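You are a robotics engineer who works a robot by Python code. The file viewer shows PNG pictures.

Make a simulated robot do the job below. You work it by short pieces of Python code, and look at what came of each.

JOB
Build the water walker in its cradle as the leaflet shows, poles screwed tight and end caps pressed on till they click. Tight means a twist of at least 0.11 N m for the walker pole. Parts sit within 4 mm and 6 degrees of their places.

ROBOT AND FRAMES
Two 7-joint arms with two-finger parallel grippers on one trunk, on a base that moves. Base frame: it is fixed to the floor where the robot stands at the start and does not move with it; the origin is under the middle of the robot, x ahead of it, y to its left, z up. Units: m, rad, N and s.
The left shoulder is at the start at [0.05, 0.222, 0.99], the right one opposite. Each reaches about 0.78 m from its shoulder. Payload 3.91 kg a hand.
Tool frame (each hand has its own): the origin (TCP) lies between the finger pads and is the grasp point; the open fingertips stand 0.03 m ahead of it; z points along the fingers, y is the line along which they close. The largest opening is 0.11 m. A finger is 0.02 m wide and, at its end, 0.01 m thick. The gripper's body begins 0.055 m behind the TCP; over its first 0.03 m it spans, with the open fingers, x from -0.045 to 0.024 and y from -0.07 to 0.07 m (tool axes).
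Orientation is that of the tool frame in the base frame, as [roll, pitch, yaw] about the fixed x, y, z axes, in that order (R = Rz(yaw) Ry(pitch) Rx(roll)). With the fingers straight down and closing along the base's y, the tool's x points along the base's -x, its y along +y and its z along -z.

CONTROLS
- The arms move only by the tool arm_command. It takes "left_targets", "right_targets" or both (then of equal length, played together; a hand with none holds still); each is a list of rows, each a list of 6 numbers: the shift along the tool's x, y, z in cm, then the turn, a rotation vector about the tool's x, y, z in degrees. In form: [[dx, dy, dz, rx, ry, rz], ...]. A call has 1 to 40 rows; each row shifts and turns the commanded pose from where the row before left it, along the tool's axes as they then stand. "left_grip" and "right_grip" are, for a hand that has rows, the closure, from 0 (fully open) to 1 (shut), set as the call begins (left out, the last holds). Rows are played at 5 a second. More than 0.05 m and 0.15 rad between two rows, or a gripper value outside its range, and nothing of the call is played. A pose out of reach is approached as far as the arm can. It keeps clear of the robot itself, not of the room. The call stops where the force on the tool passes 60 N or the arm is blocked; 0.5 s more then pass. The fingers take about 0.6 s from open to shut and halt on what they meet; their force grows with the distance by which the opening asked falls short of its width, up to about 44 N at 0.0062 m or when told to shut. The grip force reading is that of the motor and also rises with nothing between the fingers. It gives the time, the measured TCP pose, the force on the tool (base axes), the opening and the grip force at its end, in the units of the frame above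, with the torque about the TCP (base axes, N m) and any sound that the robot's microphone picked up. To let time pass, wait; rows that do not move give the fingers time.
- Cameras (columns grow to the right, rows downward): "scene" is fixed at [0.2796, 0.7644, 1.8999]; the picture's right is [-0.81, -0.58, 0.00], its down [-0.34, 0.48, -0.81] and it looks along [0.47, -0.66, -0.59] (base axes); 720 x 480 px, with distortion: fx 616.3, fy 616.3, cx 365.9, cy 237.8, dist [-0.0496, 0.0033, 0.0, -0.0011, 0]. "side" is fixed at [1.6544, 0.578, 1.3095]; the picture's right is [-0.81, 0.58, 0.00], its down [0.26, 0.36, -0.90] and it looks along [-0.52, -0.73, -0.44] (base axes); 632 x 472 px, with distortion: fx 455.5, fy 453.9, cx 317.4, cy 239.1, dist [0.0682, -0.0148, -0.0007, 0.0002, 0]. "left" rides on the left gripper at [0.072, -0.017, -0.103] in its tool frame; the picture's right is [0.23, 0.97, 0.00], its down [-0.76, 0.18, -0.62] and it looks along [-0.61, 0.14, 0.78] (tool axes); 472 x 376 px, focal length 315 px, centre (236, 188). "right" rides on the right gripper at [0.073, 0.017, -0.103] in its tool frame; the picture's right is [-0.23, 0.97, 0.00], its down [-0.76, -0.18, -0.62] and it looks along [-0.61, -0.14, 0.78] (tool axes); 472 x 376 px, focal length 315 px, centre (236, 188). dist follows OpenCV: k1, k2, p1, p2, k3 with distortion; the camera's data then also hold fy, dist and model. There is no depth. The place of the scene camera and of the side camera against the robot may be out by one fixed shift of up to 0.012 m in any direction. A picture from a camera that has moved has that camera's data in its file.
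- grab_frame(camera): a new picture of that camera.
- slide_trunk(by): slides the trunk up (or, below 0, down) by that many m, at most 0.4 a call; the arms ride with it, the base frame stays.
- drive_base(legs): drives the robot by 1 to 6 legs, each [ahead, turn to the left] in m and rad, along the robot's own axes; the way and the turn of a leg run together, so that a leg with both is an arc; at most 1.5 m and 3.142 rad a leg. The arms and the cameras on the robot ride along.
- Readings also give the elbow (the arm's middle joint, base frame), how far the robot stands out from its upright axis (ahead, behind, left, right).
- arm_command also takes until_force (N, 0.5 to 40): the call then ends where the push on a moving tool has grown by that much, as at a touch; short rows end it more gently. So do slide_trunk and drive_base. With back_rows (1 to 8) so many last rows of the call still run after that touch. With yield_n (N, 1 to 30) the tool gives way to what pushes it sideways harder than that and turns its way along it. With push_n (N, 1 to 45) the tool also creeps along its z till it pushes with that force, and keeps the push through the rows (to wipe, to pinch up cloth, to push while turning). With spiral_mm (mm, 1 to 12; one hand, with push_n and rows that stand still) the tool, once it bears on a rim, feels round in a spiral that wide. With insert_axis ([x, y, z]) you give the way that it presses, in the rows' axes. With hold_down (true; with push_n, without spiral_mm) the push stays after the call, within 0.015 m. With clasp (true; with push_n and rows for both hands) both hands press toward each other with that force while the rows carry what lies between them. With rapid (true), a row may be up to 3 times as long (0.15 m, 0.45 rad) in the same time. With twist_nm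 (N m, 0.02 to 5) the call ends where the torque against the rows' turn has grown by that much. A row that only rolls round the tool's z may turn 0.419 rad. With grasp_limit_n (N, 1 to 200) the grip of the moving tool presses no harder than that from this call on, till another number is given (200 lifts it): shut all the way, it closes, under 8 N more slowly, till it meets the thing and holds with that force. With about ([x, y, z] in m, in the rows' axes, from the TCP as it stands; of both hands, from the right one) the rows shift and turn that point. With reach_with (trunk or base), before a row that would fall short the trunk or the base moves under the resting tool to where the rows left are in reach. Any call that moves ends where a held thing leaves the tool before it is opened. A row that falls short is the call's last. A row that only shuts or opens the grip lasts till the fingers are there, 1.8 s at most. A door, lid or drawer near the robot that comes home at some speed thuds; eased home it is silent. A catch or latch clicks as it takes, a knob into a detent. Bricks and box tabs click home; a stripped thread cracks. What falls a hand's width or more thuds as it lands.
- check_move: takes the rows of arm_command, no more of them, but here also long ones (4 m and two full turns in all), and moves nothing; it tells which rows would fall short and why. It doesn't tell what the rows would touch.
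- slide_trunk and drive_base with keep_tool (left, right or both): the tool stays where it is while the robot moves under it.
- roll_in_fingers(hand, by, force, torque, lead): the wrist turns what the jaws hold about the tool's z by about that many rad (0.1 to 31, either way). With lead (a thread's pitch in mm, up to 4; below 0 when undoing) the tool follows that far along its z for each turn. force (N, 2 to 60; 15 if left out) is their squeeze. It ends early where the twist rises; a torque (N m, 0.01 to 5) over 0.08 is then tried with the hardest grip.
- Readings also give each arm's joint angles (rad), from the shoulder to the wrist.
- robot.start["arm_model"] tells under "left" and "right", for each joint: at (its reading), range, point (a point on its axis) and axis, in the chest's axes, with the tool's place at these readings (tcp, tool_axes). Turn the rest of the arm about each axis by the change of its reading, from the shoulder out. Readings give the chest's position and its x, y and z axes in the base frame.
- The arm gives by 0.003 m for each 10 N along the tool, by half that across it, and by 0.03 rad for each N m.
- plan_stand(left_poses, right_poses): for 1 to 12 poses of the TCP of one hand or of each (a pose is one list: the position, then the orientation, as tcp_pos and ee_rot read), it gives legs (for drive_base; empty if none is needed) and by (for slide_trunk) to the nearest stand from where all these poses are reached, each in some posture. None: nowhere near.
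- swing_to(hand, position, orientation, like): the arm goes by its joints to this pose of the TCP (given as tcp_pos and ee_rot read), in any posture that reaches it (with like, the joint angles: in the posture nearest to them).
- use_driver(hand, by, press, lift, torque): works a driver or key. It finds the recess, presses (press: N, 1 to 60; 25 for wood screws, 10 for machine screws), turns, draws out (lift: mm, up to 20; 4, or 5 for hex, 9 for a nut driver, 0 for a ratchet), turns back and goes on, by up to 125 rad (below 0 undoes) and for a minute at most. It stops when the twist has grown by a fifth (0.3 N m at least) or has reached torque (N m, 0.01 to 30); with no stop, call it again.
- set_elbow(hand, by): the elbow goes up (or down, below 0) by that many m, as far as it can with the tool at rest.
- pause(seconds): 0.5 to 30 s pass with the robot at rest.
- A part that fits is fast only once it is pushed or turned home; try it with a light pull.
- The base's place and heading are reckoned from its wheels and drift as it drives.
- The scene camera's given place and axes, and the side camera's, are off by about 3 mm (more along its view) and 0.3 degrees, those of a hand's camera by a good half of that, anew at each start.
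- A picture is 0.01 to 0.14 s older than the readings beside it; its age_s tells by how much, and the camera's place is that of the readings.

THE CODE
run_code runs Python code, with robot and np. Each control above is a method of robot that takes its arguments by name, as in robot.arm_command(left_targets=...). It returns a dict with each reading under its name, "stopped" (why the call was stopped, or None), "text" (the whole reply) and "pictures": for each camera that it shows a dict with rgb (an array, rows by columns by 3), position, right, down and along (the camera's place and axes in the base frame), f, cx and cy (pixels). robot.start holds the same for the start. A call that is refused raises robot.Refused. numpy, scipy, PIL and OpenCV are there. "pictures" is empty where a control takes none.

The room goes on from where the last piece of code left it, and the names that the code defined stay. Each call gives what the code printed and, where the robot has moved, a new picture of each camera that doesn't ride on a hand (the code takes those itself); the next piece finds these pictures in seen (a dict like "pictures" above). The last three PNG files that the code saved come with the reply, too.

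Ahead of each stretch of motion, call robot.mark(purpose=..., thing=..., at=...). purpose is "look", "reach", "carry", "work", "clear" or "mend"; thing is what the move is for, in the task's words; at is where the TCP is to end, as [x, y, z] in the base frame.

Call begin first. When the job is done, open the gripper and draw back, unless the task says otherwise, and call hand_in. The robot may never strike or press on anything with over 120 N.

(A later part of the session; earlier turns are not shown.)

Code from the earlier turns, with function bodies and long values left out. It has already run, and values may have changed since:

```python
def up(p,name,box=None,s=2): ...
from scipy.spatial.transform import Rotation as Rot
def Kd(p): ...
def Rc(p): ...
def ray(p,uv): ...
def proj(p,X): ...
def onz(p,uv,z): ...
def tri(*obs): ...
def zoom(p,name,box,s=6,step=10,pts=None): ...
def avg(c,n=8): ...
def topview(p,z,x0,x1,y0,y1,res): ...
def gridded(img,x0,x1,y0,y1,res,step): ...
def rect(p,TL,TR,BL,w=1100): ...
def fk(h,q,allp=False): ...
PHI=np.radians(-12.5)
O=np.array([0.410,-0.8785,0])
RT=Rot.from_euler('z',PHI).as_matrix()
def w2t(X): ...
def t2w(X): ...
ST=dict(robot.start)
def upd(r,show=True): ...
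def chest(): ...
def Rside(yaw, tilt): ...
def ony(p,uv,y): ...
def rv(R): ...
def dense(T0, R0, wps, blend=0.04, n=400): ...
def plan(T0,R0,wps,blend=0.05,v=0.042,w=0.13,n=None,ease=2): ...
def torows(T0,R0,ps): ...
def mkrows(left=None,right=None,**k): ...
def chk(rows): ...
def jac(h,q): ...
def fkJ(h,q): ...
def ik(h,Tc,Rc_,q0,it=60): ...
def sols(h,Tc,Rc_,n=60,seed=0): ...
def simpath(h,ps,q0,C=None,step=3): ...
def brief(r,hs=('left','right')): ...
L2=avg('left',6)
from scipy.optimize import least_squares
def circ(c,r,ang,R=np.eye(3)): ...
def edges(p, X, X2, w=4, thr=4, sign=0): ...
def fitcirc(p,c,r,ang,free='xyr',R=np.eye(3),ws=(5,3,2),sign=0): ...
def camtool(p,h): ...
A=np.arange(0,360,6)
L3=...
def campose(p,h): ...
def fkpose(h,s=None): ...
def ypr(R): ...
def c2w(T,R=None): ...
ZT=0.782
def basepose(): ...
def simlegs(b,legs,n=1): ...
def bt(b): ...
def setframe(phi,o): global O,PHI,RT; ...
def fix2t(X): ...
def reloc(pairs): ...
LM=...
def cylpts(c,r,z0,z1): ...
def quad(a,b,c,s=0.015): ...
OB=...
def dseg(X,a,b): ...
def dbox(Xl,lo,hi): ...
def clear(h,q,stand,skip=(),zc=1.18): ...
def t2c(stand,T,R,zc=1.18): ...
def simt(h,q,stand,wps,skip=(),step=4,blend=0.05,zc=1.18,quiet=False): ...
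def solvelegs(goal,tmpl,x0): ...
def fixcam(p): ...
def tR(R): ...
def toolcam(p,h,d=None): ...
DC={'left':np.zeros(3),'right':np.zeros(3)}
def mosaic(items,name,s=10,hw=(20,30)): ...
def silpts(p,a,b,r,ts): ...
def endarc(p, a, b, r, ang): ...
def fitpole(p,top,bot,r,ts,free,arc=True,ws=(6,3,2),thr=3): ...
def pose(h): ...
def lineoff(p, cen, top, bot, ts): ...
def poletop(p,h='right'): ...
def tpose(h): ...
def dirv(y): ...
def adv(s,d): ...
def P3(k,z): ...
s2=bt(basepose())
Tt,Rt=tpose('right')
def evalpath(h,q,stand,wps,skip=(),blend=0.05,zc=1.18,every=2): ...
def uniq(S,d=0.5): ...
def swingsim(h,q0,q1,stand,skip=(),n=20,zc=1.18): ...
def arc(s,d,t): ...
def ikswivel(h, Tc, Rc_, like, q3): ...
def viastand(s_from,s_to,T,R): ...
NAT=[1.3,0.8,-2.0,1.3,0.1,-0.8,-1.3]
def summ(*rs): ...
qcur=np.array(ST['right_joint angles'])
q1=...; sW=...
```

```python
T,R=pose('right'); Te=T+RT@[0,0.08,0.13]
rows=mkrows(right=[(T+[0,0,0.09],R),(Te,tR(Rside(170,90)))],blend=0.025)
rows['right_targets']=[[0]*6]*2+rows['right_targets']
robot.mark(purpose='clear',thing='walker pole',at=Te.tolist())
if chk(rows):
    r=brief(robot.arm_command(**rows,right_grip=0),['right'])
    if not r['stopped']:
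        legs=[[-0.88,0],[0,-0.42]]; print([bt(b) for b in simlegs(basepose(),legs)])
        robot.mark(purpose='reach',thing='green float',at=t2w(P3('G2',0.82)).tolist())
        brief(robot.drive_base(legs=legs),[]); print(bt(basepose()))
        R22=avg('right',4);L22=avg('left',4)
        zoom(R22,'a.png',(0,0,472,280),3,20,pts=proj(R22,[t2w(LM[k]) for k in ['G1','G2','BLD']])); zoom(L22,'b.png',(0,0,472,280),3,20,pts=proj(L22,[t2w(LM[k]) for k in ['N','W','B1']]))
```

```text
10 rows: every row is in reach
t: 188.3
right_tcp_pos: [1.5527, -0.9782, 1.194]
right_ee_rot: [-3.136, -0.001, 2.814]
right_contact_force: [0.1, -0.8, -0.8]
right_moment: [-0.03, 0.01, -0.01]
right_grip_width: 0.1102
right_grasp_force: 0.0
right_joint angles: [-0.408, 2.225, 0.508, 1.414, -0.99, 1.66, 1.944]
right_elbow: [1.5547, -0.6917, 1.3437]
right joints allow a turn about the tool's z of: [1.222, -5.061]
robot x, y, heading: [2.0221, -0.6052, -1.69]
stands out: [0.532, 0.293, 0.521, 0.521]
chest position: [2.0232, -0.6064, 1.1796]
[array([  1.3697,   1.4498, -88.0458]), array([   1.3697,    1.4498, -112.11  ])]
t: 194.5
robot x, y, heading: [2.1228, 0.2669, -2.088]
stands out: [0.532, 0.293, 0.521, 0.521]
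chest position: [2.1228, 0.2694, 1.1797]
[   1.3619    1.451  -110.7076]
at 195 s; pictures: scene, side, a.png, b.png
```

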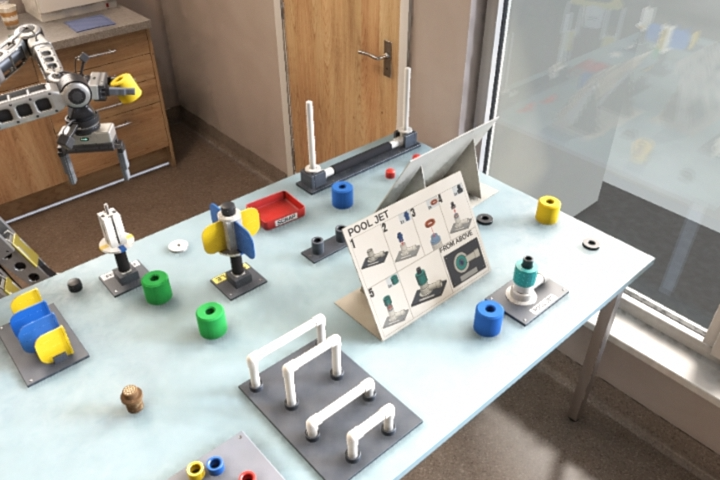

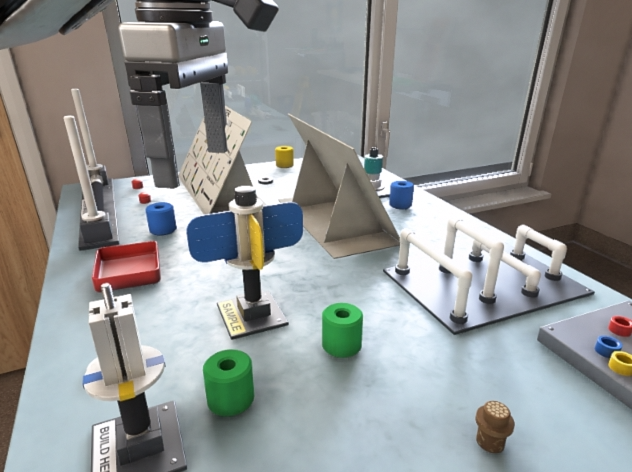

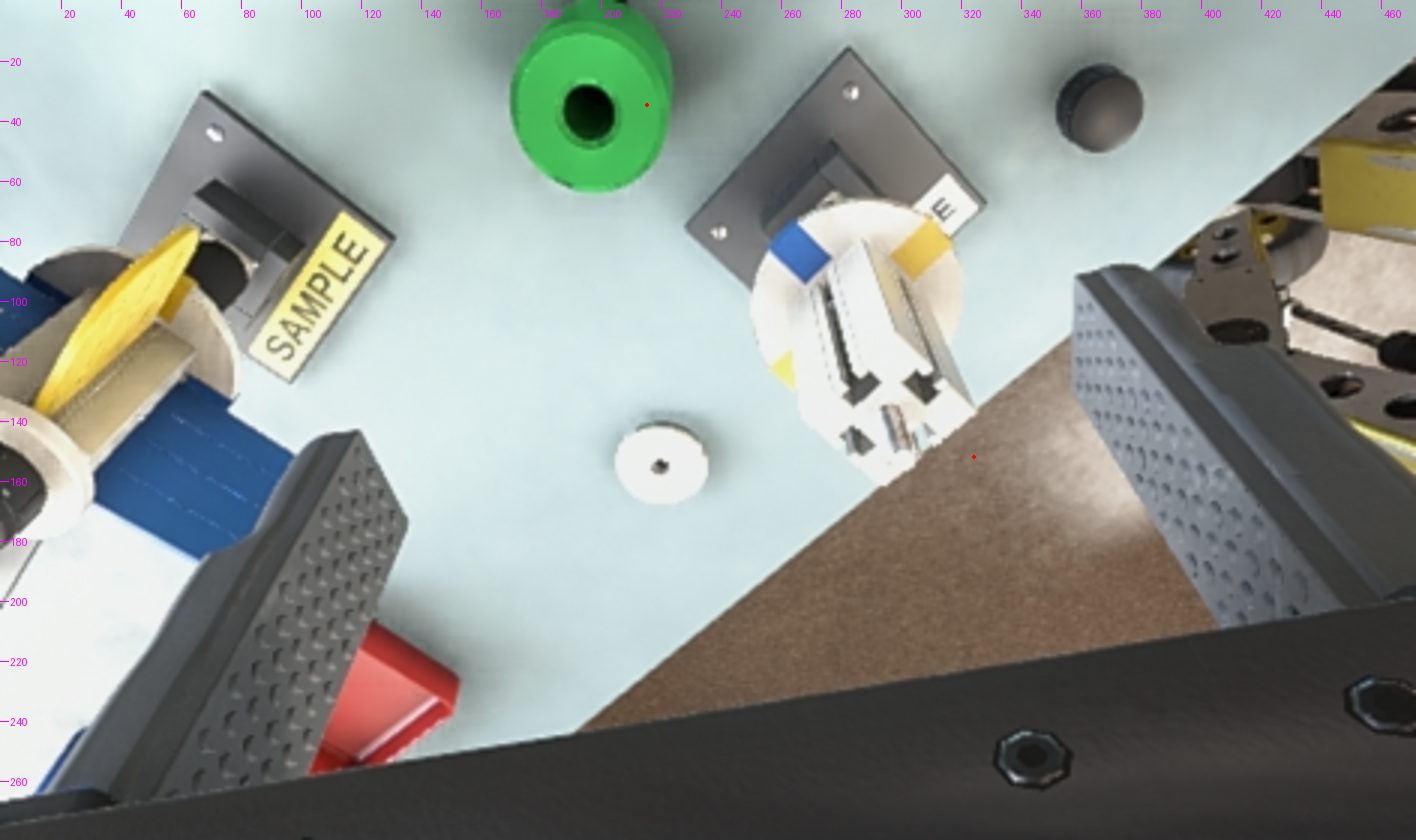

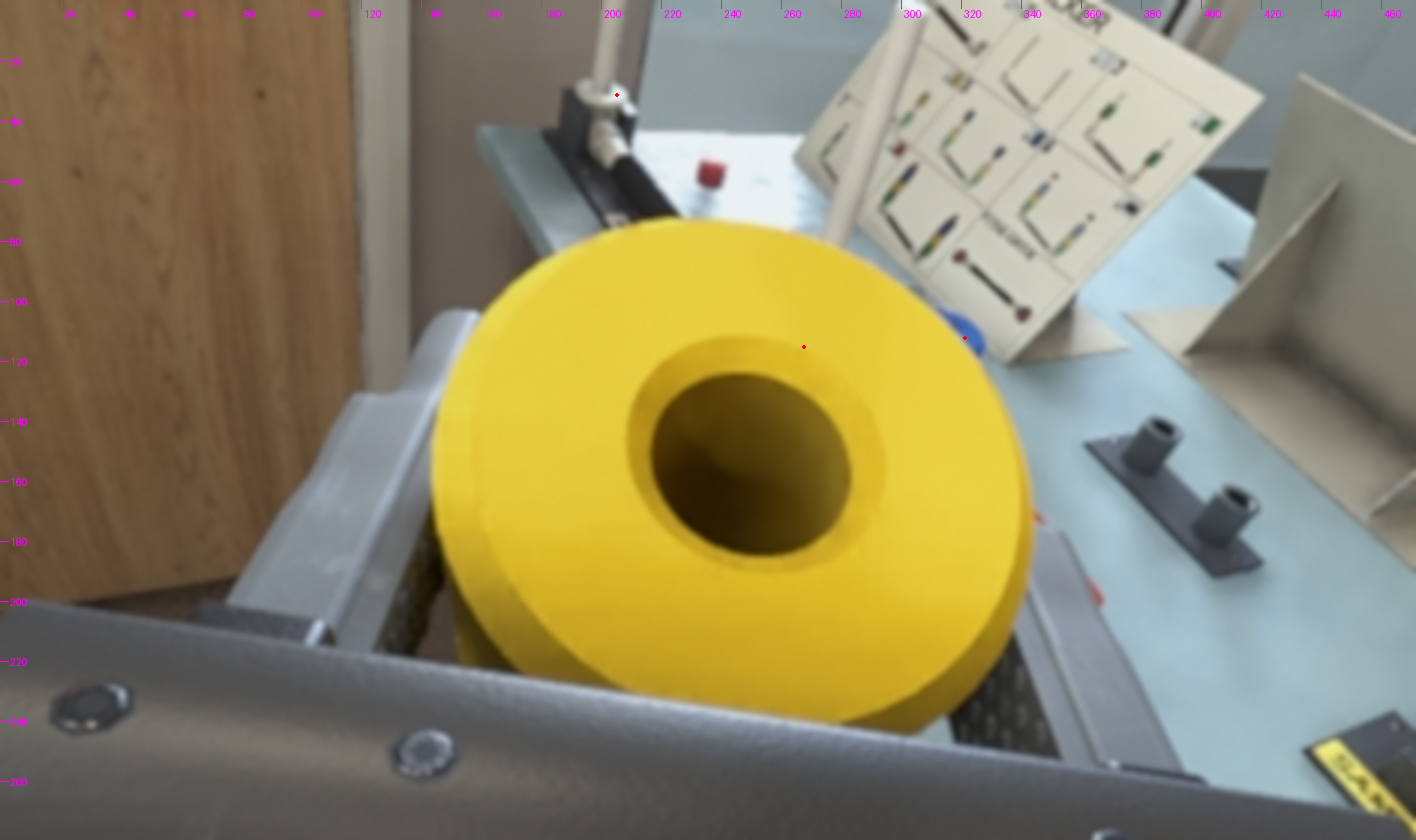

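```python
def reloc2(obs):
    x0=np.r_[0,0,0.]; b=basepose(); c=np.array([b[0],b[1],0]); P_,O_=PHI,O.copy()
    def ap(x): setframe(P_+x[2],c+Rot.from_euler('z',x[2]).apply(O_-c)+[x[0],x[1],0])
    def f(x):
        ap(x); return np.concatenate([proj(p,t2w(X))[0]-uv for p,uv,X in obs])
    s=least_squares(f,x0,x_scale=0.01); print('res',f(s.x).round(1),'shift',s.x.round(4),'base',bt(basepose()))
LM['bp1']=np.array([0.8935,1.258,0.786]);LM['bp2']=np.array([0.8932,1.140,0.786]);LM['bp3']=np.array([1.001,1.256,0.786])
reloc2([(R22,(196,37.5),LM['G1']),(R22,(282.5,15.5),LM['bp1']),(R22,(228,75),LM['bp2']),(R22,(328,67),LM['bp3']),(L22,(200.5,31),LM['W']),(L22,(412,165),P3('P1',0.83)),(L22,(387,141.5),P3('P2',0.83))])
for n,uv in[('sp1',(68,31)),('sp2',(130,79)),('sp3',(96,127))]: LM[n]=w2t(onz(R22,uv,0.786)); print(n,LM[n])
sG=bt(basepose()); qcur=np.array(ST['right_joint angles'])
for yaw in(203,208):
    g=P3('G2',0.82); Rg=Rside(yaw,30)
    qg=ikswivel('right',*t2c(sG,g,Rg),[0.95,1.15,-1.82,0.73,0.44,-0.62,-1.06],-2.25); print(qg.round(2))
    qh,a=evalpath('right',qg,sG,[(g-dirv(235)*0.06+[0,0,0.075],Rg),(g-dirv(240)*0.09+[0,0,0.28],Rg)],skip=('G2',),every=1); print(qh.round(2),summ(a))
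    swingsim('right',qcur,qh,sG)
```

```text
res [-0.6  0.6  0.9 -0.9  0.4 -0.2 -0.2  0.5 -0.6 -2.6  0.5 -0.5  0.8 -0.5] shift [-0.0238 -0.0044  0.0249] base [   1.385     1.4585 -112.1337]
sp1 [0.6751 1.0255 0.786 ]
sp2 [0.7804 1.0257 0.786 ]
sp3 [0.7811 0.908  0.786 ]
[ 1.22  0.68 -2.25  0.55  0.5  -0.44 -1.09]
[ 2.19  1.37 -2.24  1.65  0.68 -1.06 -1.8 ] (0.024, 'sample/body') e0.000 m0.25 j0.24
swing (0.109, 'sample/fing') dev 0.11 sink 0.00 max [ 0.54 -0.42  0.06] min [ 0.43 -0.61 -0.08]
[ 1.23  0.72 -2.25  0.59  0.35 -0.37 -0.99]
[ 2.23  1.41 -2.27  1.65  0.7  -0.97 -1.89] (0.029, 'G1/fore') e0.000 m0.22 j0.24
swing (0.106, 'sample/fing') dev 0.11 sink 0.00 max [ 0.54 -0.42  0.06] min [ 0.43 -0.61 -0.08]
at 195 s; pictures: none, as the robot has not moved
```

```python
g=P3('G2',0.82); Rg=Rside(207,30)
def swing(h,Tt_,Rt_,like):
    return robot.swing_to(hand=h,position=t2w(Tt_).tolist(),orientation=Rot.from_matrix(tR(Rt_)).as_euler('xyz').tolist(),like=[float(v) for v in like])
robot.mark(purpose='reach',thing='green float',at=t2w(g).tolist())
brief(swing('right',g-dirv(240)*0.09+[0,0,0.28],Rg,qh),['right'])
q=simt('right',np.array(ST['right_joint angles']),bt(basepose()),[(g-dirv(235)*0.06+[0,0,0.075],Rg),(g,Rg)],skip=('G2',),step=2)
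```

```text
t: 200.1
right_tcp_pos: [1.3623, 0.104, 1.0995]
right_ee_rot: [3.136, -1.047, -2.798]
right_contact_force: [0.0, 0.4, 0.2]
right_moment: [0.02, 0.04, -0.02]
right_grip_width: 0.1102
right_grasp_force: 0.1
right_joint angles: [2.183, 1.405, -2.222, 1.649, 0.691, -0.993, -1.885]
right_elbow: [1.6236, 0.4294, 1.2079]
robot x, y, heading: [2.1228, 0.2669, -2.088]
stands out: [0.586, 0.293, 0.521, 0.65]
chest position: [2.1225, 0.2687, 1.1799]
   0 [ 2.16  1.4  -2.24  1.64  0.67 -0.97 -1.84] e 0.000 [ 0.11 -0.51  0.03] (0.098, 'sample/fing')
   2 [ 2.01  1.33 -2.3   1.59  0.54 -0.86 -1.62] e 0.000 [ 0.13 -0.51  0.02] (0.069, 'sample/fing')
   4 [ 1.79  1.21 -2.33  1.46  0.37 -0.76 -1.31] e 0.000 [ 0.17 -0.5   0.01] (0.057, 'sample/body')
   6 [ 1.53  1.02 -2.31  1.19  0.27 -0.65 -1.05] e 0.000 [ 0.22 -0.47 -0.02] (0.043, 'sample/body')
   8 [ 1.3   0.78 -2.29  0.74  0.33 -0.45 -0.97] e 0.000 [ 0.26 -0.42 -0.07] (0.028, 'sample/body')
10 end [ 1.24  0.71 -2.29  0.59  0.39 -0.39 -0.98] elbow [ 0.27 -0.4  -0.09] maxerr 0.000 margin 0.23 jump 0.24 (0.028, 'G1/fore', 9)
at 200 s; pictures: scene, side
```

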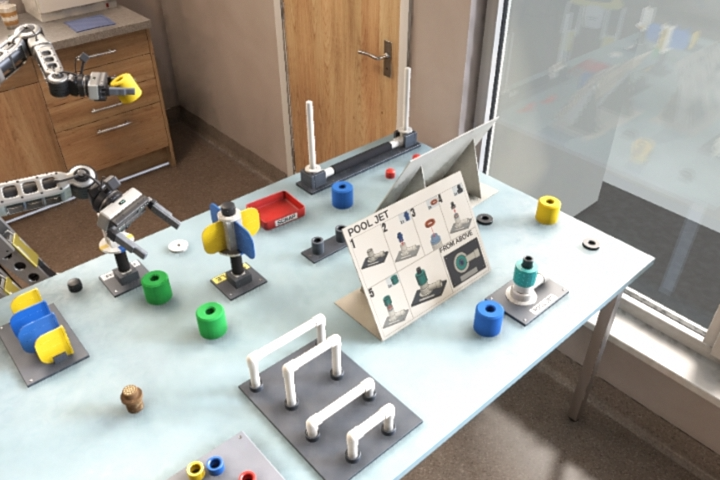

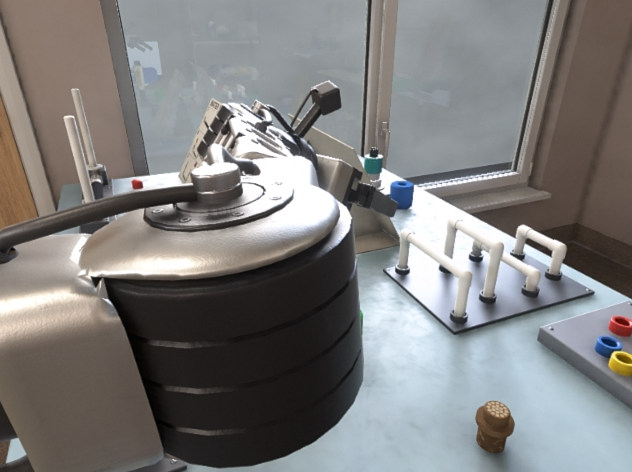

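```python
R23=avg('right',4)
def findfloat(p,guess,z=0.847,ws=(6,3,2)):
    # outline (the rim under the bevel) and bore
    a=fitcirc(p,[guess[0],guess[1],z-0.003],0.0116,A,free='xy',ws=ws); return a
f=findfloat(R23,t2w(g)); print(f,w2t(f[0][:3]))
assert np.linalg.norm(w2t(f[0][:3])[:2]-g[:2])<0.008
rows=mkrows(right=[(t2w(g-dirv(235)*0.06+[0,0,0.075]),tR(Rg))],v=0.035)
if chk(rows):
    brief(robot.arm_command(**rows),['right'])
    R24=avg('right',4); f=findfloat(R24,f[0]); print(f,w2t(f[0][:3]))
    zoom(R24,'a.png',(0,0,472,280),3,20,pts=proj(R24,circ(f[0][:3],0.0116,A)))
```

```text
(array([1.3063, 0.0321, 0.844 , 0.0116]), 0.1, 60) [0.6066 1.1164 0.844 ]
8 rows: every row is in reach
t: 202.0
right_tcp_pos: [1.3462, 0.0753, 0.8951]
right_ee_rot: [-3.128, -1.045, -2.817]
right_contact_force: [0.3, 0.4, 0.0]
right_moment: [-0.04, -0.03, 0.0]
right_grip_width: 0.1102
right_grasp_force: 0.1
right_joint angles: [1.475, 1.131, -2.112, 1.299, 0.267, -0.709, -1.208]
right_elbow: [1.6108, 0.3437, 1.1575]
right joints allow a turn about the tool's z of: [6.283, -1.92]
robot x, y, heading: [2.1228, 0.2669, -2.088]
stands out: [0.618, 0.293, 0.521, 0.649]
chest position: [2.1245, 0.2684, 1.1788]
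(array([1.3057, 0.0329, 0.844 , 0.0116]), 0.21, 60) [0.6059 1.1171 0.844 ]
at 202 s; pictures: scene, side, a.png
```

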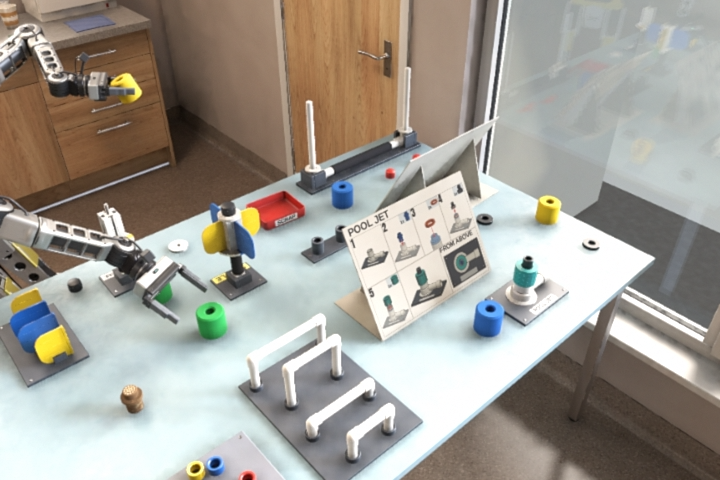

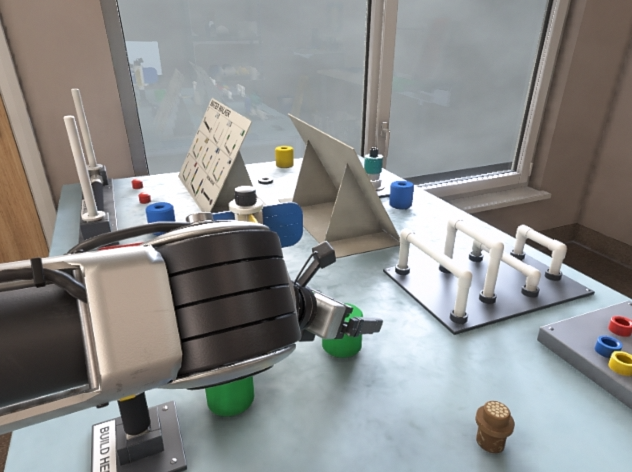

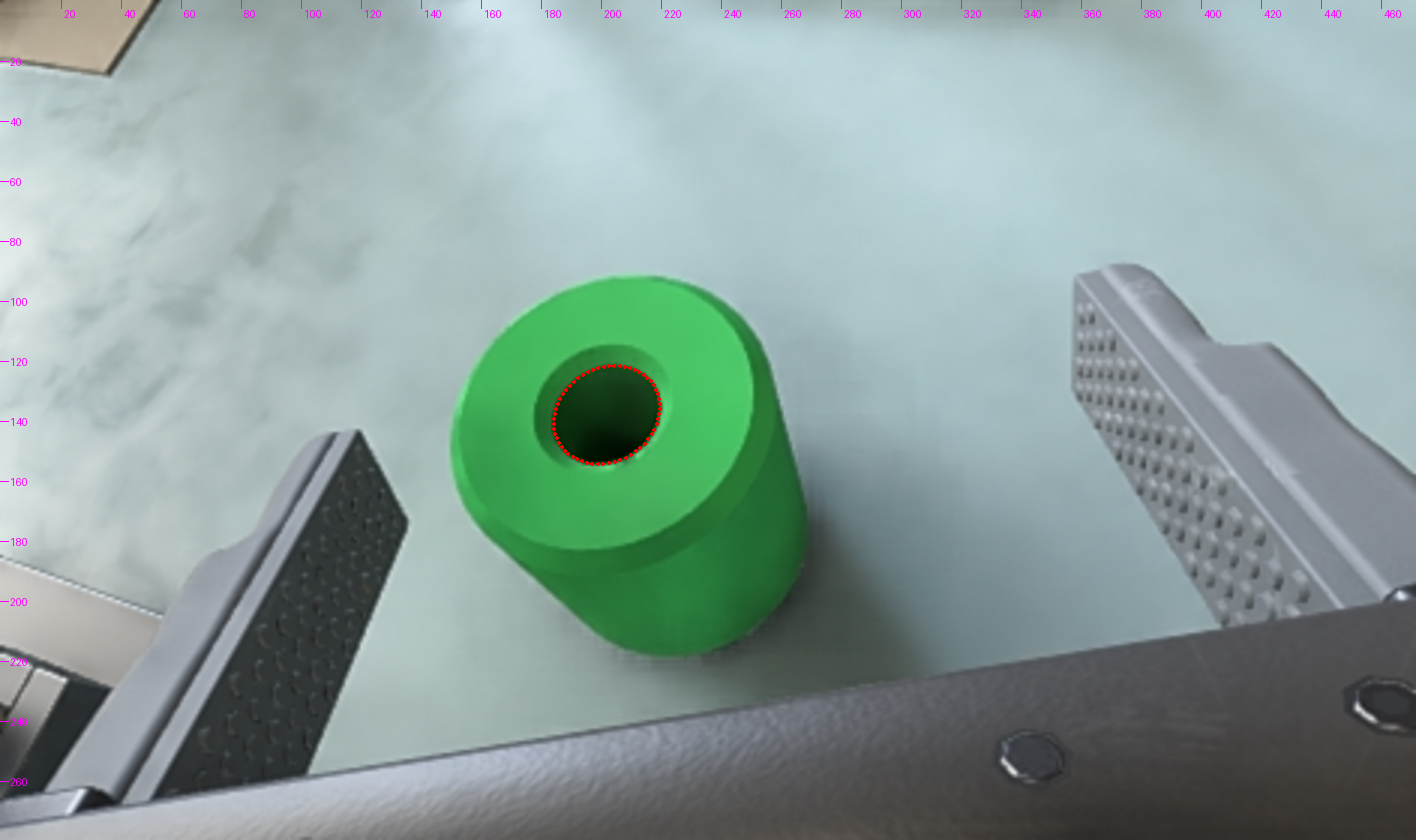

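```python
g=np.r_[w2t(f[0][:3])[:2],0.82]; wps=[(g-dirv(218)*0.036+[0,0,0.045],Rg),(g,Rg)]
q=simt('right',np.array(ST['right_joint angles']),bt(basepose()),wps,skip=('G2',),step=1)
def W_(wps): return [(t2w(T),None if R is None else tR(R)) for T,R in wps]
rows=mkrows(right=W_(wps),v=0.025)
if chk(rows):
    r=brief(robot.arm_command(**rows),['right'])
    if not r['stopped']:
        R25=avg('right',3); print(findfloat(R25,f[0]),pose('right')[0],ypr(pose('right')[1]))
        r=brief(robot.arm_command(right_targets=[[0]*6],right_grip=1,grasp_limit_n=25),['right'])
        R26=avg('right',4); up(np.hstack([R25['rgb'],R26['rgb']]),'a.png',s=1.5)
```

```text
0 [ 1.45  1.09 -2.11  1.25  0.26 -0.69 -1.19] e 0.000 [ 0.2  -0.48 -0.03] (0.043, 'sample/body')
   1 [ 1.39  1.01 -2.11  1.13  0.26 -0.65 -1.15] e 0.000 [ 0.22 -0.47 -0.04] (0.034, 'sample/body')
   2 [ 1.3   0.89 -2.1   0.9   0.28 -0.55 -1.1 ] e 0.000 [ 0.24 -0.44 -0.06] (0.026, 'sample/body')
   3 [ 1.22  0.79 -2.1   0.69  0.32 -0.45 -1.1 ] e 0.000 [ 0.26 -0.42 -0.09] (0.027, 'sample/body')
   4 [ 1.18  0.72 -2.1   0.55  0.36 -0.38 -1.12] e 0.000 [ 0.26 -0.41 -0.1 ] (0.029, 'G1/fore')
5 end [ 1.18  0.72 -2.1   0.55  0.36 -0.38 -1.12] elbow [ 0.26 -0.41 -0.1 ] maxerr 0.000 margin 0.45 jump 0.23 (0.026, 'sample/body', 2)
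6 rows: every row is in reach
t: 203.7
right_tcp_pos: [1.3075, 0.0329, 0.82]
right_ee_rot: [3.137, -1.046, -2.798]
right_contact_force: [0.2, 0.9, 0.5]
right_moment: [-0.01, 0.0, 0.01]
right_grip_width: 0.1102
right_grasp_force: 0.0
right_joint angles: [1.185, 0.717, -2.126, 0.559, 0.37, -0.384, -1.107]
right_elbow: [1.6421, 0.2407, 1.0816]
right joints allow a turn about the tool's z of: [6.283, -2.094]
robot x, y, heading: [2.1228, 0.2669, -2.088]
stands out: [0.675, 0.293, 0.521, 0.663]
chest position: [2.1245, 0.2685, 1.1793]
(array([1.3067, 0.0337, 0.844 , 0.0116]), 1.22, 60) [1.3068 0.0334 0.8187] [-160.64   30.16    0.13]
t: 205.8
right_tcp_pos: [1.3069, 0.0323, 0.8194]
right_ee_rot: [-3.139, -1.052, -2.805]
right_contact_force: [0.7, 0.2, 0.7]
right_mean force: [0.05, 0.21, -0.15]
right_moment: [0.0, 0.01, -0.01]
right_grip_width: 0.0672
right_grasp_force: 22.8
right_joint angles: [1.183, 0.721, -2.119, 0.564, 0.349, -0.389, -1.087]
right_elbow: [1.6403, 0.2433, 1.0823]
right joints allow a turn about the tool's z of: [6.283, -2.094]
robot x, y, heading: [2.1228, 0.2669, -2.088]
stands out: [0.661, 0.293, 0.521, 0.647]
chest position: [2.1245, 0.2684, 1.1793]
at 206 s; pictures: scene, side, a.png
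```

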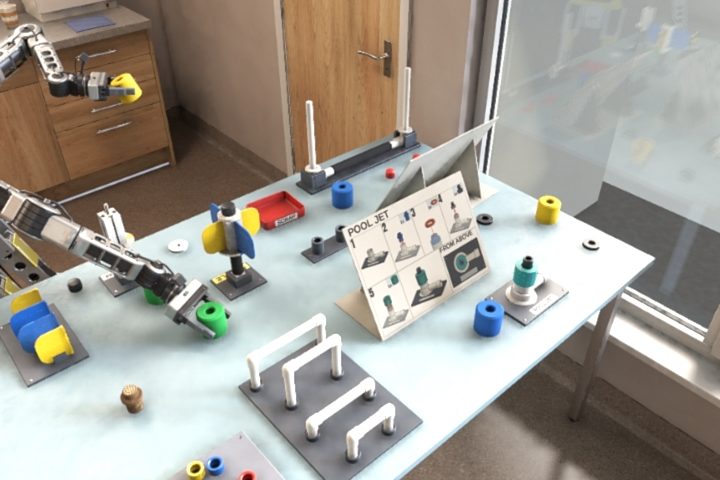

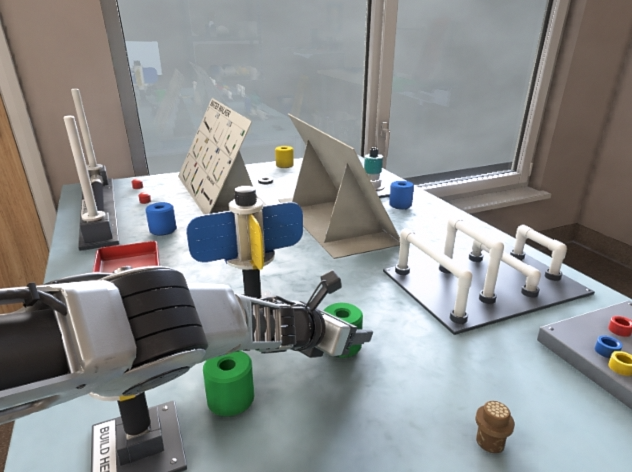

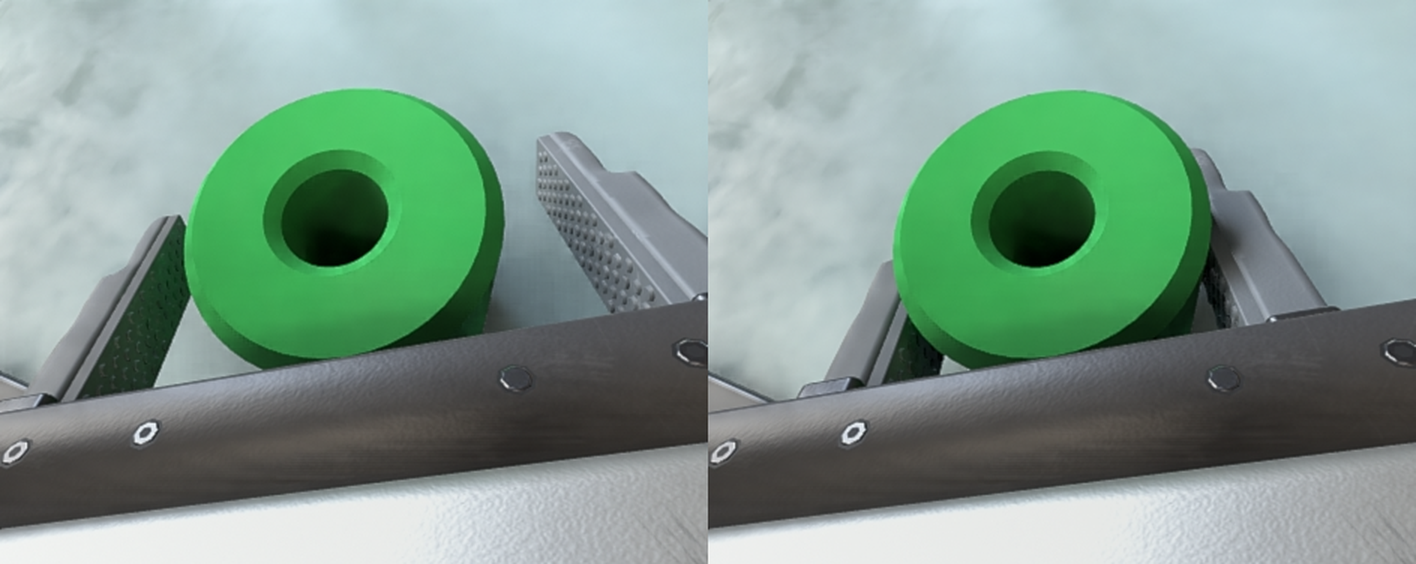

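```python
def fitmulti(ps,c,r,ang,ws=(3,2)):
    x=np.r_[c,r].astype(float); ang=np.array(ang,float)
    for w in ws:
        Es=[edges(p,circ(x[:3],x[3],ang),circ(x[:3],x[3],ang+1),w) for p in ps]
        s=least_squares(lambda y:np.concatenate([((proj(p,circ(y[:3],y[3],ang))-E)*nn).sum(1)[ok] for p,(E,nn,ok) in zip(ps,Es)]),x,loss='soft_l1',f_scale=0.5,x_scale=1e-3); x=s.x
    return x,np.median(np.abs(s.fun)).round(2)
print(fitmulti([R23,R24,R25],f[0][:3],0.0118,A),fitmulti([R24,R26],f[0][:3],0.0118,A),fitmulti([L2,L3],[1.101,0.258,0.844],0.0118,A))
for p in(R23,R24,R25,R26): print(fitcirc(p,f[0][:3],0.0116,A,free='xyr'))
def inhand(p,h):
    T,R=campose(p,h); T=T-R@DC[h]
    x=fitcirc(p,[T[0],T[1],0.845],0.0116,A,free='xyz',ws=(12,4,2)); o=R.T@(x[0][:3]-T); ax=R.T@np.array([0,0,1.])
    print('in hand',x,'offset',(x[0][:3]-T).round(4)); return dict(o=o,ax=ax,drop=T[2]-ZT)
HOLD={'right':inhand(R26,'right')}
sG=bt(basepose()); sW=np.array([1.53,0.60,-104]); yw=234
wps=[(g+[0,0.03,0.05],Rg),(g+[0.03,0.07,0.30],Rg),viastand(sG,sW,P3('W',1.175)+[0,0.12,0],Rside(yw,30))]
q=simt('right',np.array(ST['right_joint angles']),sG,wps,skip=('G2',),quiet=True,blend=0.07)
q2=simt('right',q,sW,[(P3('W',1.16),Rside(yw,30)),(P3('W',0.887),Rside(yw,30))],skip=('G2','pW','sW'),step=2)
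legs,tb=solvelegs(sW,lambda x:[[0.1,x[0]],[x[1],x[2]]],[0.9,0.8,-0.7])
print(min(clear('right',q,s) for s in tb),min(clear('left',np.array(ST['left_joint angles']),s) for s in tb))
```

```text
(array([1.3075, 0.0343, 0.8464, 0.0117]), np.float64(0.45)) (array([1.3064, 0.0324, 0.8436, 0.0122]), np.float64(0.34)) (array([1.103 , 0.2573, 0.8408, 0.012 ]), np.float64(0.22))
(array([1.3063, 0.0322, 0.844 , 0.0115]), 0.05, 60)
(array([1.3057, 0.0329, 0.844 , 0.0118]), 0.01, 60)
(array([1.3064, 0.0335, 0.844 , 0.0121]), 0.02, 60)
(array([1.3067, 0.0325, 0.844 , 0.0122]), 0.01, 60)
in hand (array([1.309 , 0.0342, 0.8485, 0.0116]), 0.0, 60) offset [0.0016 0.0013 0.0284]
14 end [ 2.22  1.24 -2.05  1.88  0.88 -1.11 -1.97] elbow [ 0.14 -0.5   0.06] maxerr 0.000 margin 0.36 jump 0.20 (0.03, 'sample/body', 0)
   0 [ 2.2   1.2  -2.05  1.83  0.88 -1.09 -1.96] e 0.000 [ 0.16 -0.49  0.07] (0.106, 'pN/upper')
   2 [ 2.09  0.97 -2.05  1.55  0.9  -0.98 -1.92] e 0.000 [ 0.21 -0.46  0.08] (0.11, 'pN/upper')
   4 [ 1.92  0.86 -2.08  1.41  0.79 -0.86 -1.78] e 0.000 [ 0.25 -0.44  0.06] (0.095, 'pN/upper')
   6 [ 1.75  0.84 -2.1   1.38  0.59 -0.79 -1.56] e 0.000 [ 0.26 -0.43  0.03] (0.065, 'pN/upper')
   8 [ 1.55  0.77 -2.1   1.26  0.38 -0.72 -1.36] e 0.000 [ 0.27 -0.42 -0.02] (0.041, 'pN/upper')
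   10 [ 1.44  0.72 -2.08  1.16  0.29 -0.68 -1.26] e 0.000 [ 0.28 -0.41 -0.04] (0.037, 'pN/upper')
11 end [ 1.44  0.72 -2.08  1.16  0.29 -0.68 -1.26] elbow [ 0.28 -0.41 -0.04] maxerr 0.000 margin 0.46 jump 0.17 (0.037, 'pN/upper', 9)
[[0.1, 0.978], [0.797, -0.835]] [[1.397, 1.362, -56.144], [1.53, 0.6, -104.0]]
(0.09, 'pW/fing') (0.155, 'wall/fing')
at 206 s; pictures: none, as the robot has not moved
```

```python
OB.pop('G2')
rows=mkrows(right=W_(wps),blend=0.07)
robot.mark(purpose='carry',thing='green float',at=t2w(P3('W',0.887)).tolist())
if chk(rows):
    r=brief(robot.arm_command(**rows),['right'])
    if not r['stopped']:
        brief(robot.drive_base(legs=legs),[]); print(bt(basepose()))
        R27=avg('right',4);L27=avg('left',3);D27=avg('side',3)
        zoom(R27,'a.png',(0,0,472,280),3,20,pts=proj(R27,[t2w(LM['W']),t2w(P3('W',1.09)),t2w(LM['C2'])]))
```

```text
14 rows: every row is in reach
t: 209.0
right_tcp_pos: [1.4924, 0.0009, 1.1731]
right_ee_rot: [3.14, -1.046, -2.469]
right_contact_force: [0.8, -0.8, 0.7]
right_moment: [0.03, -0.01, -0.02]
right_grip_width: 0.0671
right_grasp_force: 21.8
right_joint angles: [2.117, 1.262, -1.918, 1.878, 0.862, -1.14, -2.0]
right_elbow: [1.6181, 0.3875, 1.2297]
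right joints allow a turn about the tool's z of: [5.061, -1.047]
robot x, y, heading: [2.1228, 0.2669, -2.088]
stands out: [0.59, 0.293, 0.521, 0.565]
chest position: [2.1245, 0.2684, 1.1788]
t: 215.9
robot x, y, heading: [2.1499, -0.5782, -1.943]
stands out: [0.591, 0.293, 0.521, 0.565]
chest position: [2.1477, -0.5768, 1.1791]
cut short: leg 2
[   1.5204    0.6228 -103.7481]
at 216 s; pictures: scene, side, a.png
```

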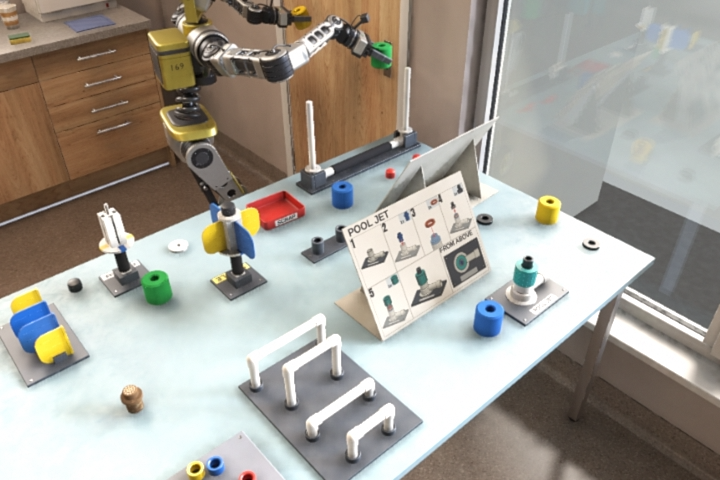

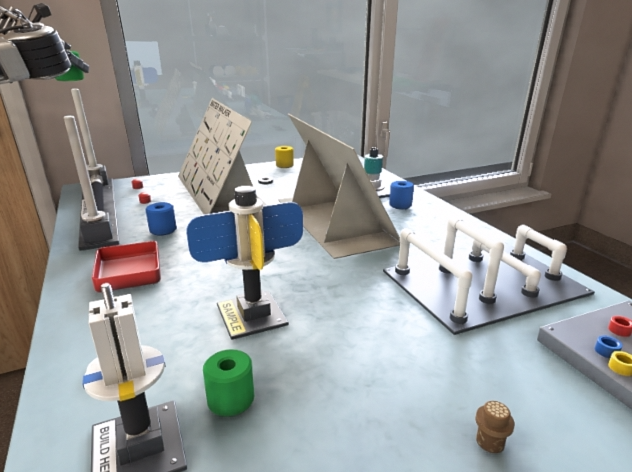

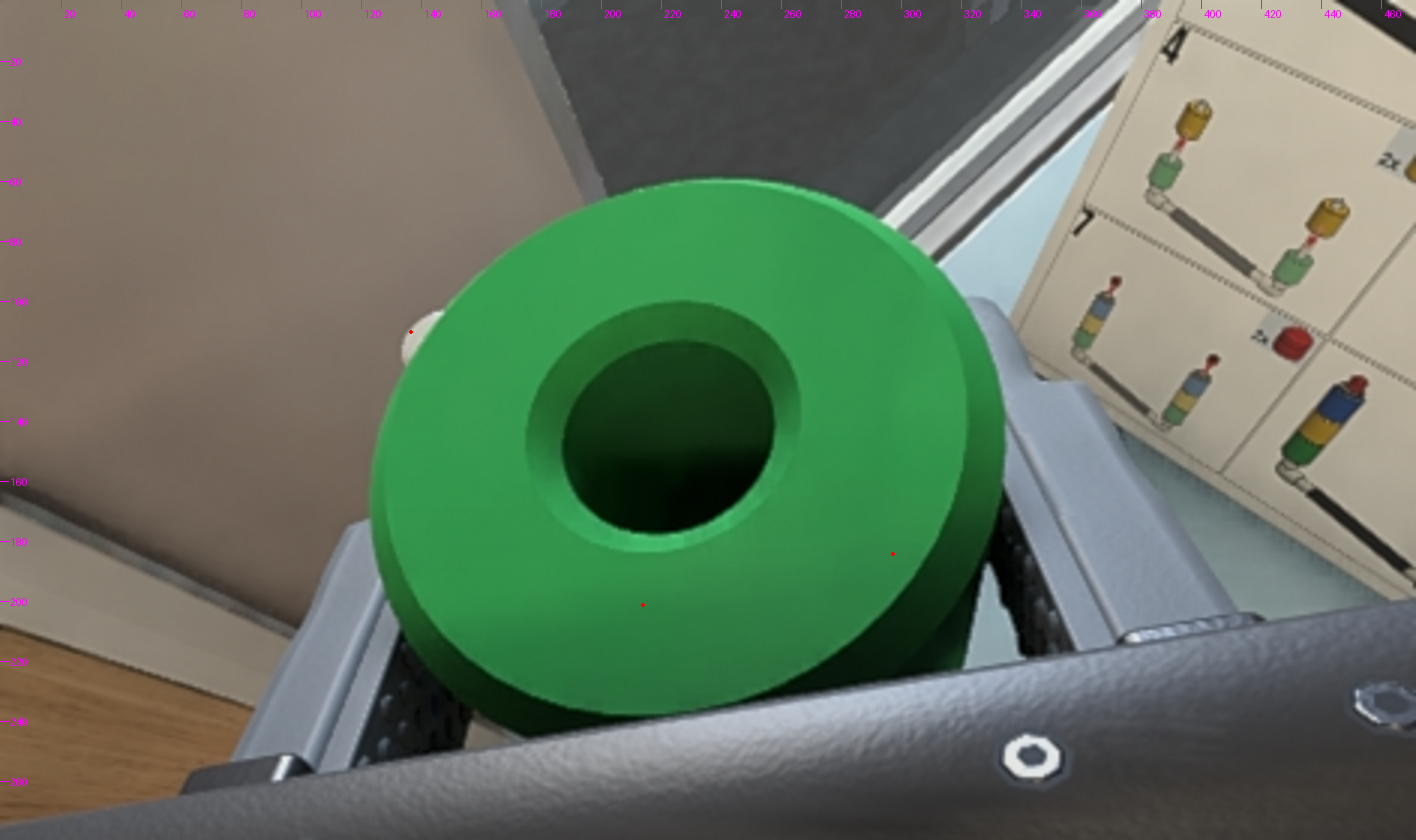

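```python
def arcfit(p,c0,r,u0,a0,a1,ws=(3,2,1.5)):
    # fit only the part of the circle whose picture direction from the centre lies between a0 and a1 (deg, 0 = right, 90 = up)
    ang=np.arange(0,360,4.); d=proj(p,circ(c0,r,ang))-proj(p,c0)[0]; th=np.degrees(np.arctan2(-d[:,1],d[:,0]))%360
    return fitcirc(p,c0,r,ang[((th-a0)%360)<((a1-a0)%360)],free='xy',ws=ws)
c0=onz(R27,(146.5,115),1.0875); fw_=arcfit(R27,c0,0.01065,None,100,195); print(fw_,w2t(fw_[0][:3]))
zoom(R27,'a.png',(120,90,175,140),14,5,pts=proj(R27,circ(fw_[0][:3],0.01065,A)))
def bore(p,h,o):
    ax=HOLD[h]['ax']; e1=np.cross([0,1,0],ax);e1/=np.linalg.norm(e1); B=np.stack([e1,np.cross(ax,e1),ax],1)
    return fitcirc(toolcam(p,h),o,0.0116,A,free='xyz',R=B,ws=(5,2,2))
print(HOLD['right'],bore(R27,'right',HOLD['right']['o']))
setframe(PHI,fw_[0][:3]-RT@LM['W']); sW=bt(basepose()); print(sW)
for yw in(228,234):
    q2=simt('right',np.array(ST['right_joint angles']),sW,[(P3('W',1.15),Rside(yw,30)),(P3('W',0.887),Rside(yw,30))],skip=('pW','sW'),quiet=True)
```

```text
(array([ 1.549 , -1.0675,  1.0875,  0.0106]), 0.11, 21) [0.9911 0.058  1.0875]
{'o': array([ 0.0237,  0.0007, -0.0157]), 'ax': array([ 0.8681,  0.0005, -0.4965]), 'drop': np.float64(0.03808835339483607)} (array([ 0.0238,  0.0007, -0.0157,  0.0116]), 0.01, 60)
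[   1.5235    0.6156 -103.7481]
12 end [ 1.4   0.64 -2.02  1.07  0.37 -0.78 -1.3 ] elbow [ 0.3  -0.38 -0.05] maxerr 0.000 margin 0.54 jump 0.17 (0.042, 'pN/upper', 9)
12 end [ 1.38  0.69 -1.98  1.1   0.31 -0.68 -1.34] elbow [ 0.29 -0.4  -0.05] maxerr 0.000 margin 0.57 jump 0.16 (0.027, 'pN/upper', 10)
at 216 s; pictures: a.png
```

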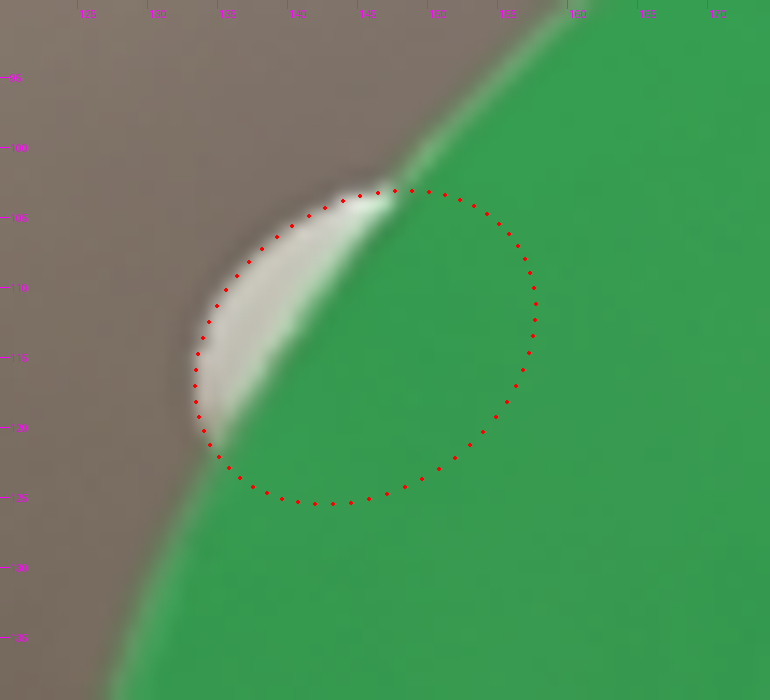

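```python
def overpole(h,Pw,yaw,z):
    # TCP pose that puts the held bore on the pole's axis, upright
    R=tR(Rside(yaw,30)); a=R@HOLD[h]['ax']; v=np.cross(a,[0,0,1.]); R=Rot.from_rotvec(v).as_matrix()@R
    o=R@HOLD[h]['o']; return np.array([Pw[0]-o[0],Pw[1]-o[1],z]),R
PW=fw_[0][:3].copy(); yw=229
T1,R1_=overpole('right',PW,yw,1.14)
rows=mkrows(right=[(T1+[0,0,0.02],R1_),(T1,R1_)],blend=0.02,v=0.035)
if chk(rows):
    brief(robot.arm_command(**rows),['right']); T,R=pose('right'); print(T-T1,np.degrees(rv(R@R1_.T)))
    D28=avg('side',6);S28=avg('scene',6)
    zoom(D28,'a.png',(45,50,105,130),9,5); zoom(S28,'b.png',(380,25,440,100),9,5)
```

```text
7 rows: every row is in reach
t: 217.8
right_tcp_pos: [1.5475, -1.0705, 1.1416]
right_ee_rot: [3.137, -1.054, -2.417]
right_contact_force: [0.1, -0.4, -0.2]
right_moment: [0.03, -0.03, -0.02]
right_grip_width: 0.0671
right_grasp_force: 22.1
right_joint angles: [1.894, 0.775, -1.923, 1.288, 0.838, -1.009, -1.866]
right_elbow: [1.6626, -0.6745, 1.2445]
right joints allow a turn about the tool's z of: [6.283, -1.396]
robot x, y, heading: [2.1498, -0.5785, -1.943]
stands out: [0.726, 0.293, 0.521, 0.485]
chest position: [2.1479, -0.5768, 1.1794]
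[ 0.0006 -0.0024  0.0015] [-0.0334  0.2238 -0.1026]
at 218 s; pictures: scene, side, a.png, b.png
```

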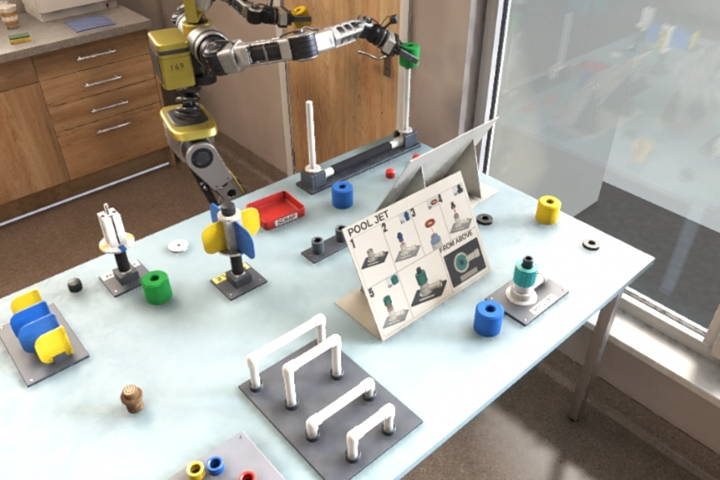

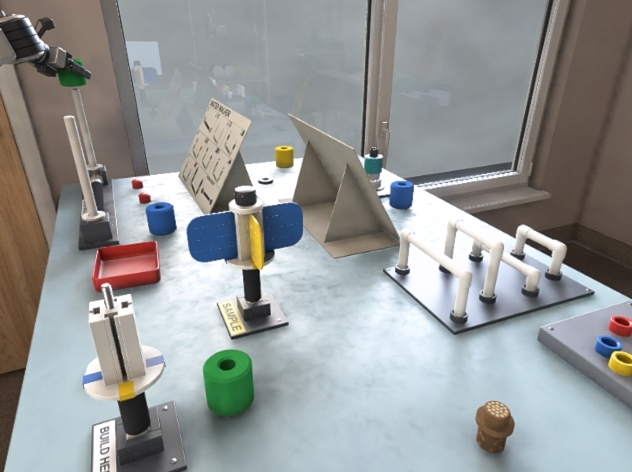

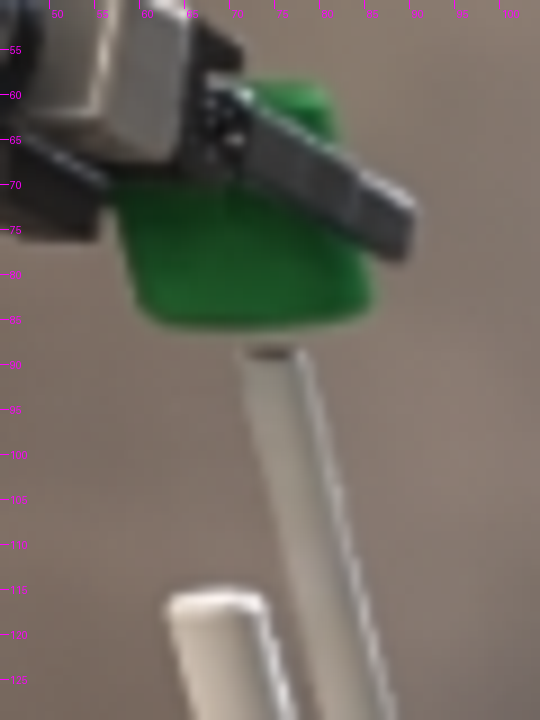

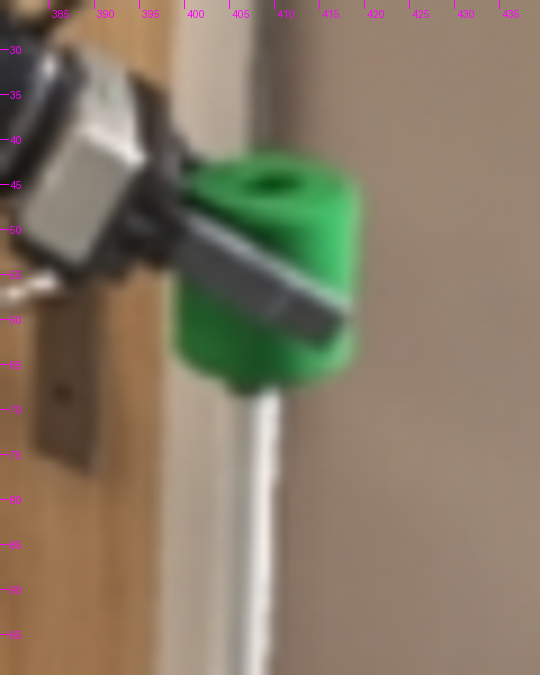

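```python
PW=PW+[0,0.0015,0]
T1,R1_=overpole('right',PW,yw,1.132); T2,_=overpole('right',PW,yw,1.105)
rows=mkrows(right=[(T1,R1_),(T2,R1_)],blend=0.002,v=0.005,ease=0)
r=brief(robot.arm_command(**rows,until_force=6),['right']); T,R=pose('right'); print(T-T2)
R29=avg('right',4); print(bore(R29,'right',HOLD['right']['o'])); zoom(R29,'a.png',(110,50,350,250),4,20)
```

```text
t: 219.8
right_tcp_pos: [1.5477, -1.0679, 1.1045]
right_ee_rot: [3.138, -1.044, -2.418]
right_contact_force: [-0.3, 2.2, 0.0]
right_moment: [0.0, 0.01, -0.01]
right_grip_width: 0.0671
right_grasp_force: 21.8
right_joint angles: [1.829, 0.794, -1.934, 1.321, 0.771, -0.983, -1.791]
right_elbow: [1.6599, -0.6715, 1.2319]
right joints allow a turn about the tool's z of: [6.283, -1.396]
robot x, y, heading: [2.1498, -0.5785, -1.943]
stands out: [0.723, 0.293, 0.521, 0.49]
chest position: [2.1478, -0.5768, 1.1794]
[-0.0002  0.0014 -0.0031]
(array([ 0.0238,  0.0007, -0.0157,  0.0116]), 0.02, 60)
at 220 s; pictures: scene, side, a.png
```

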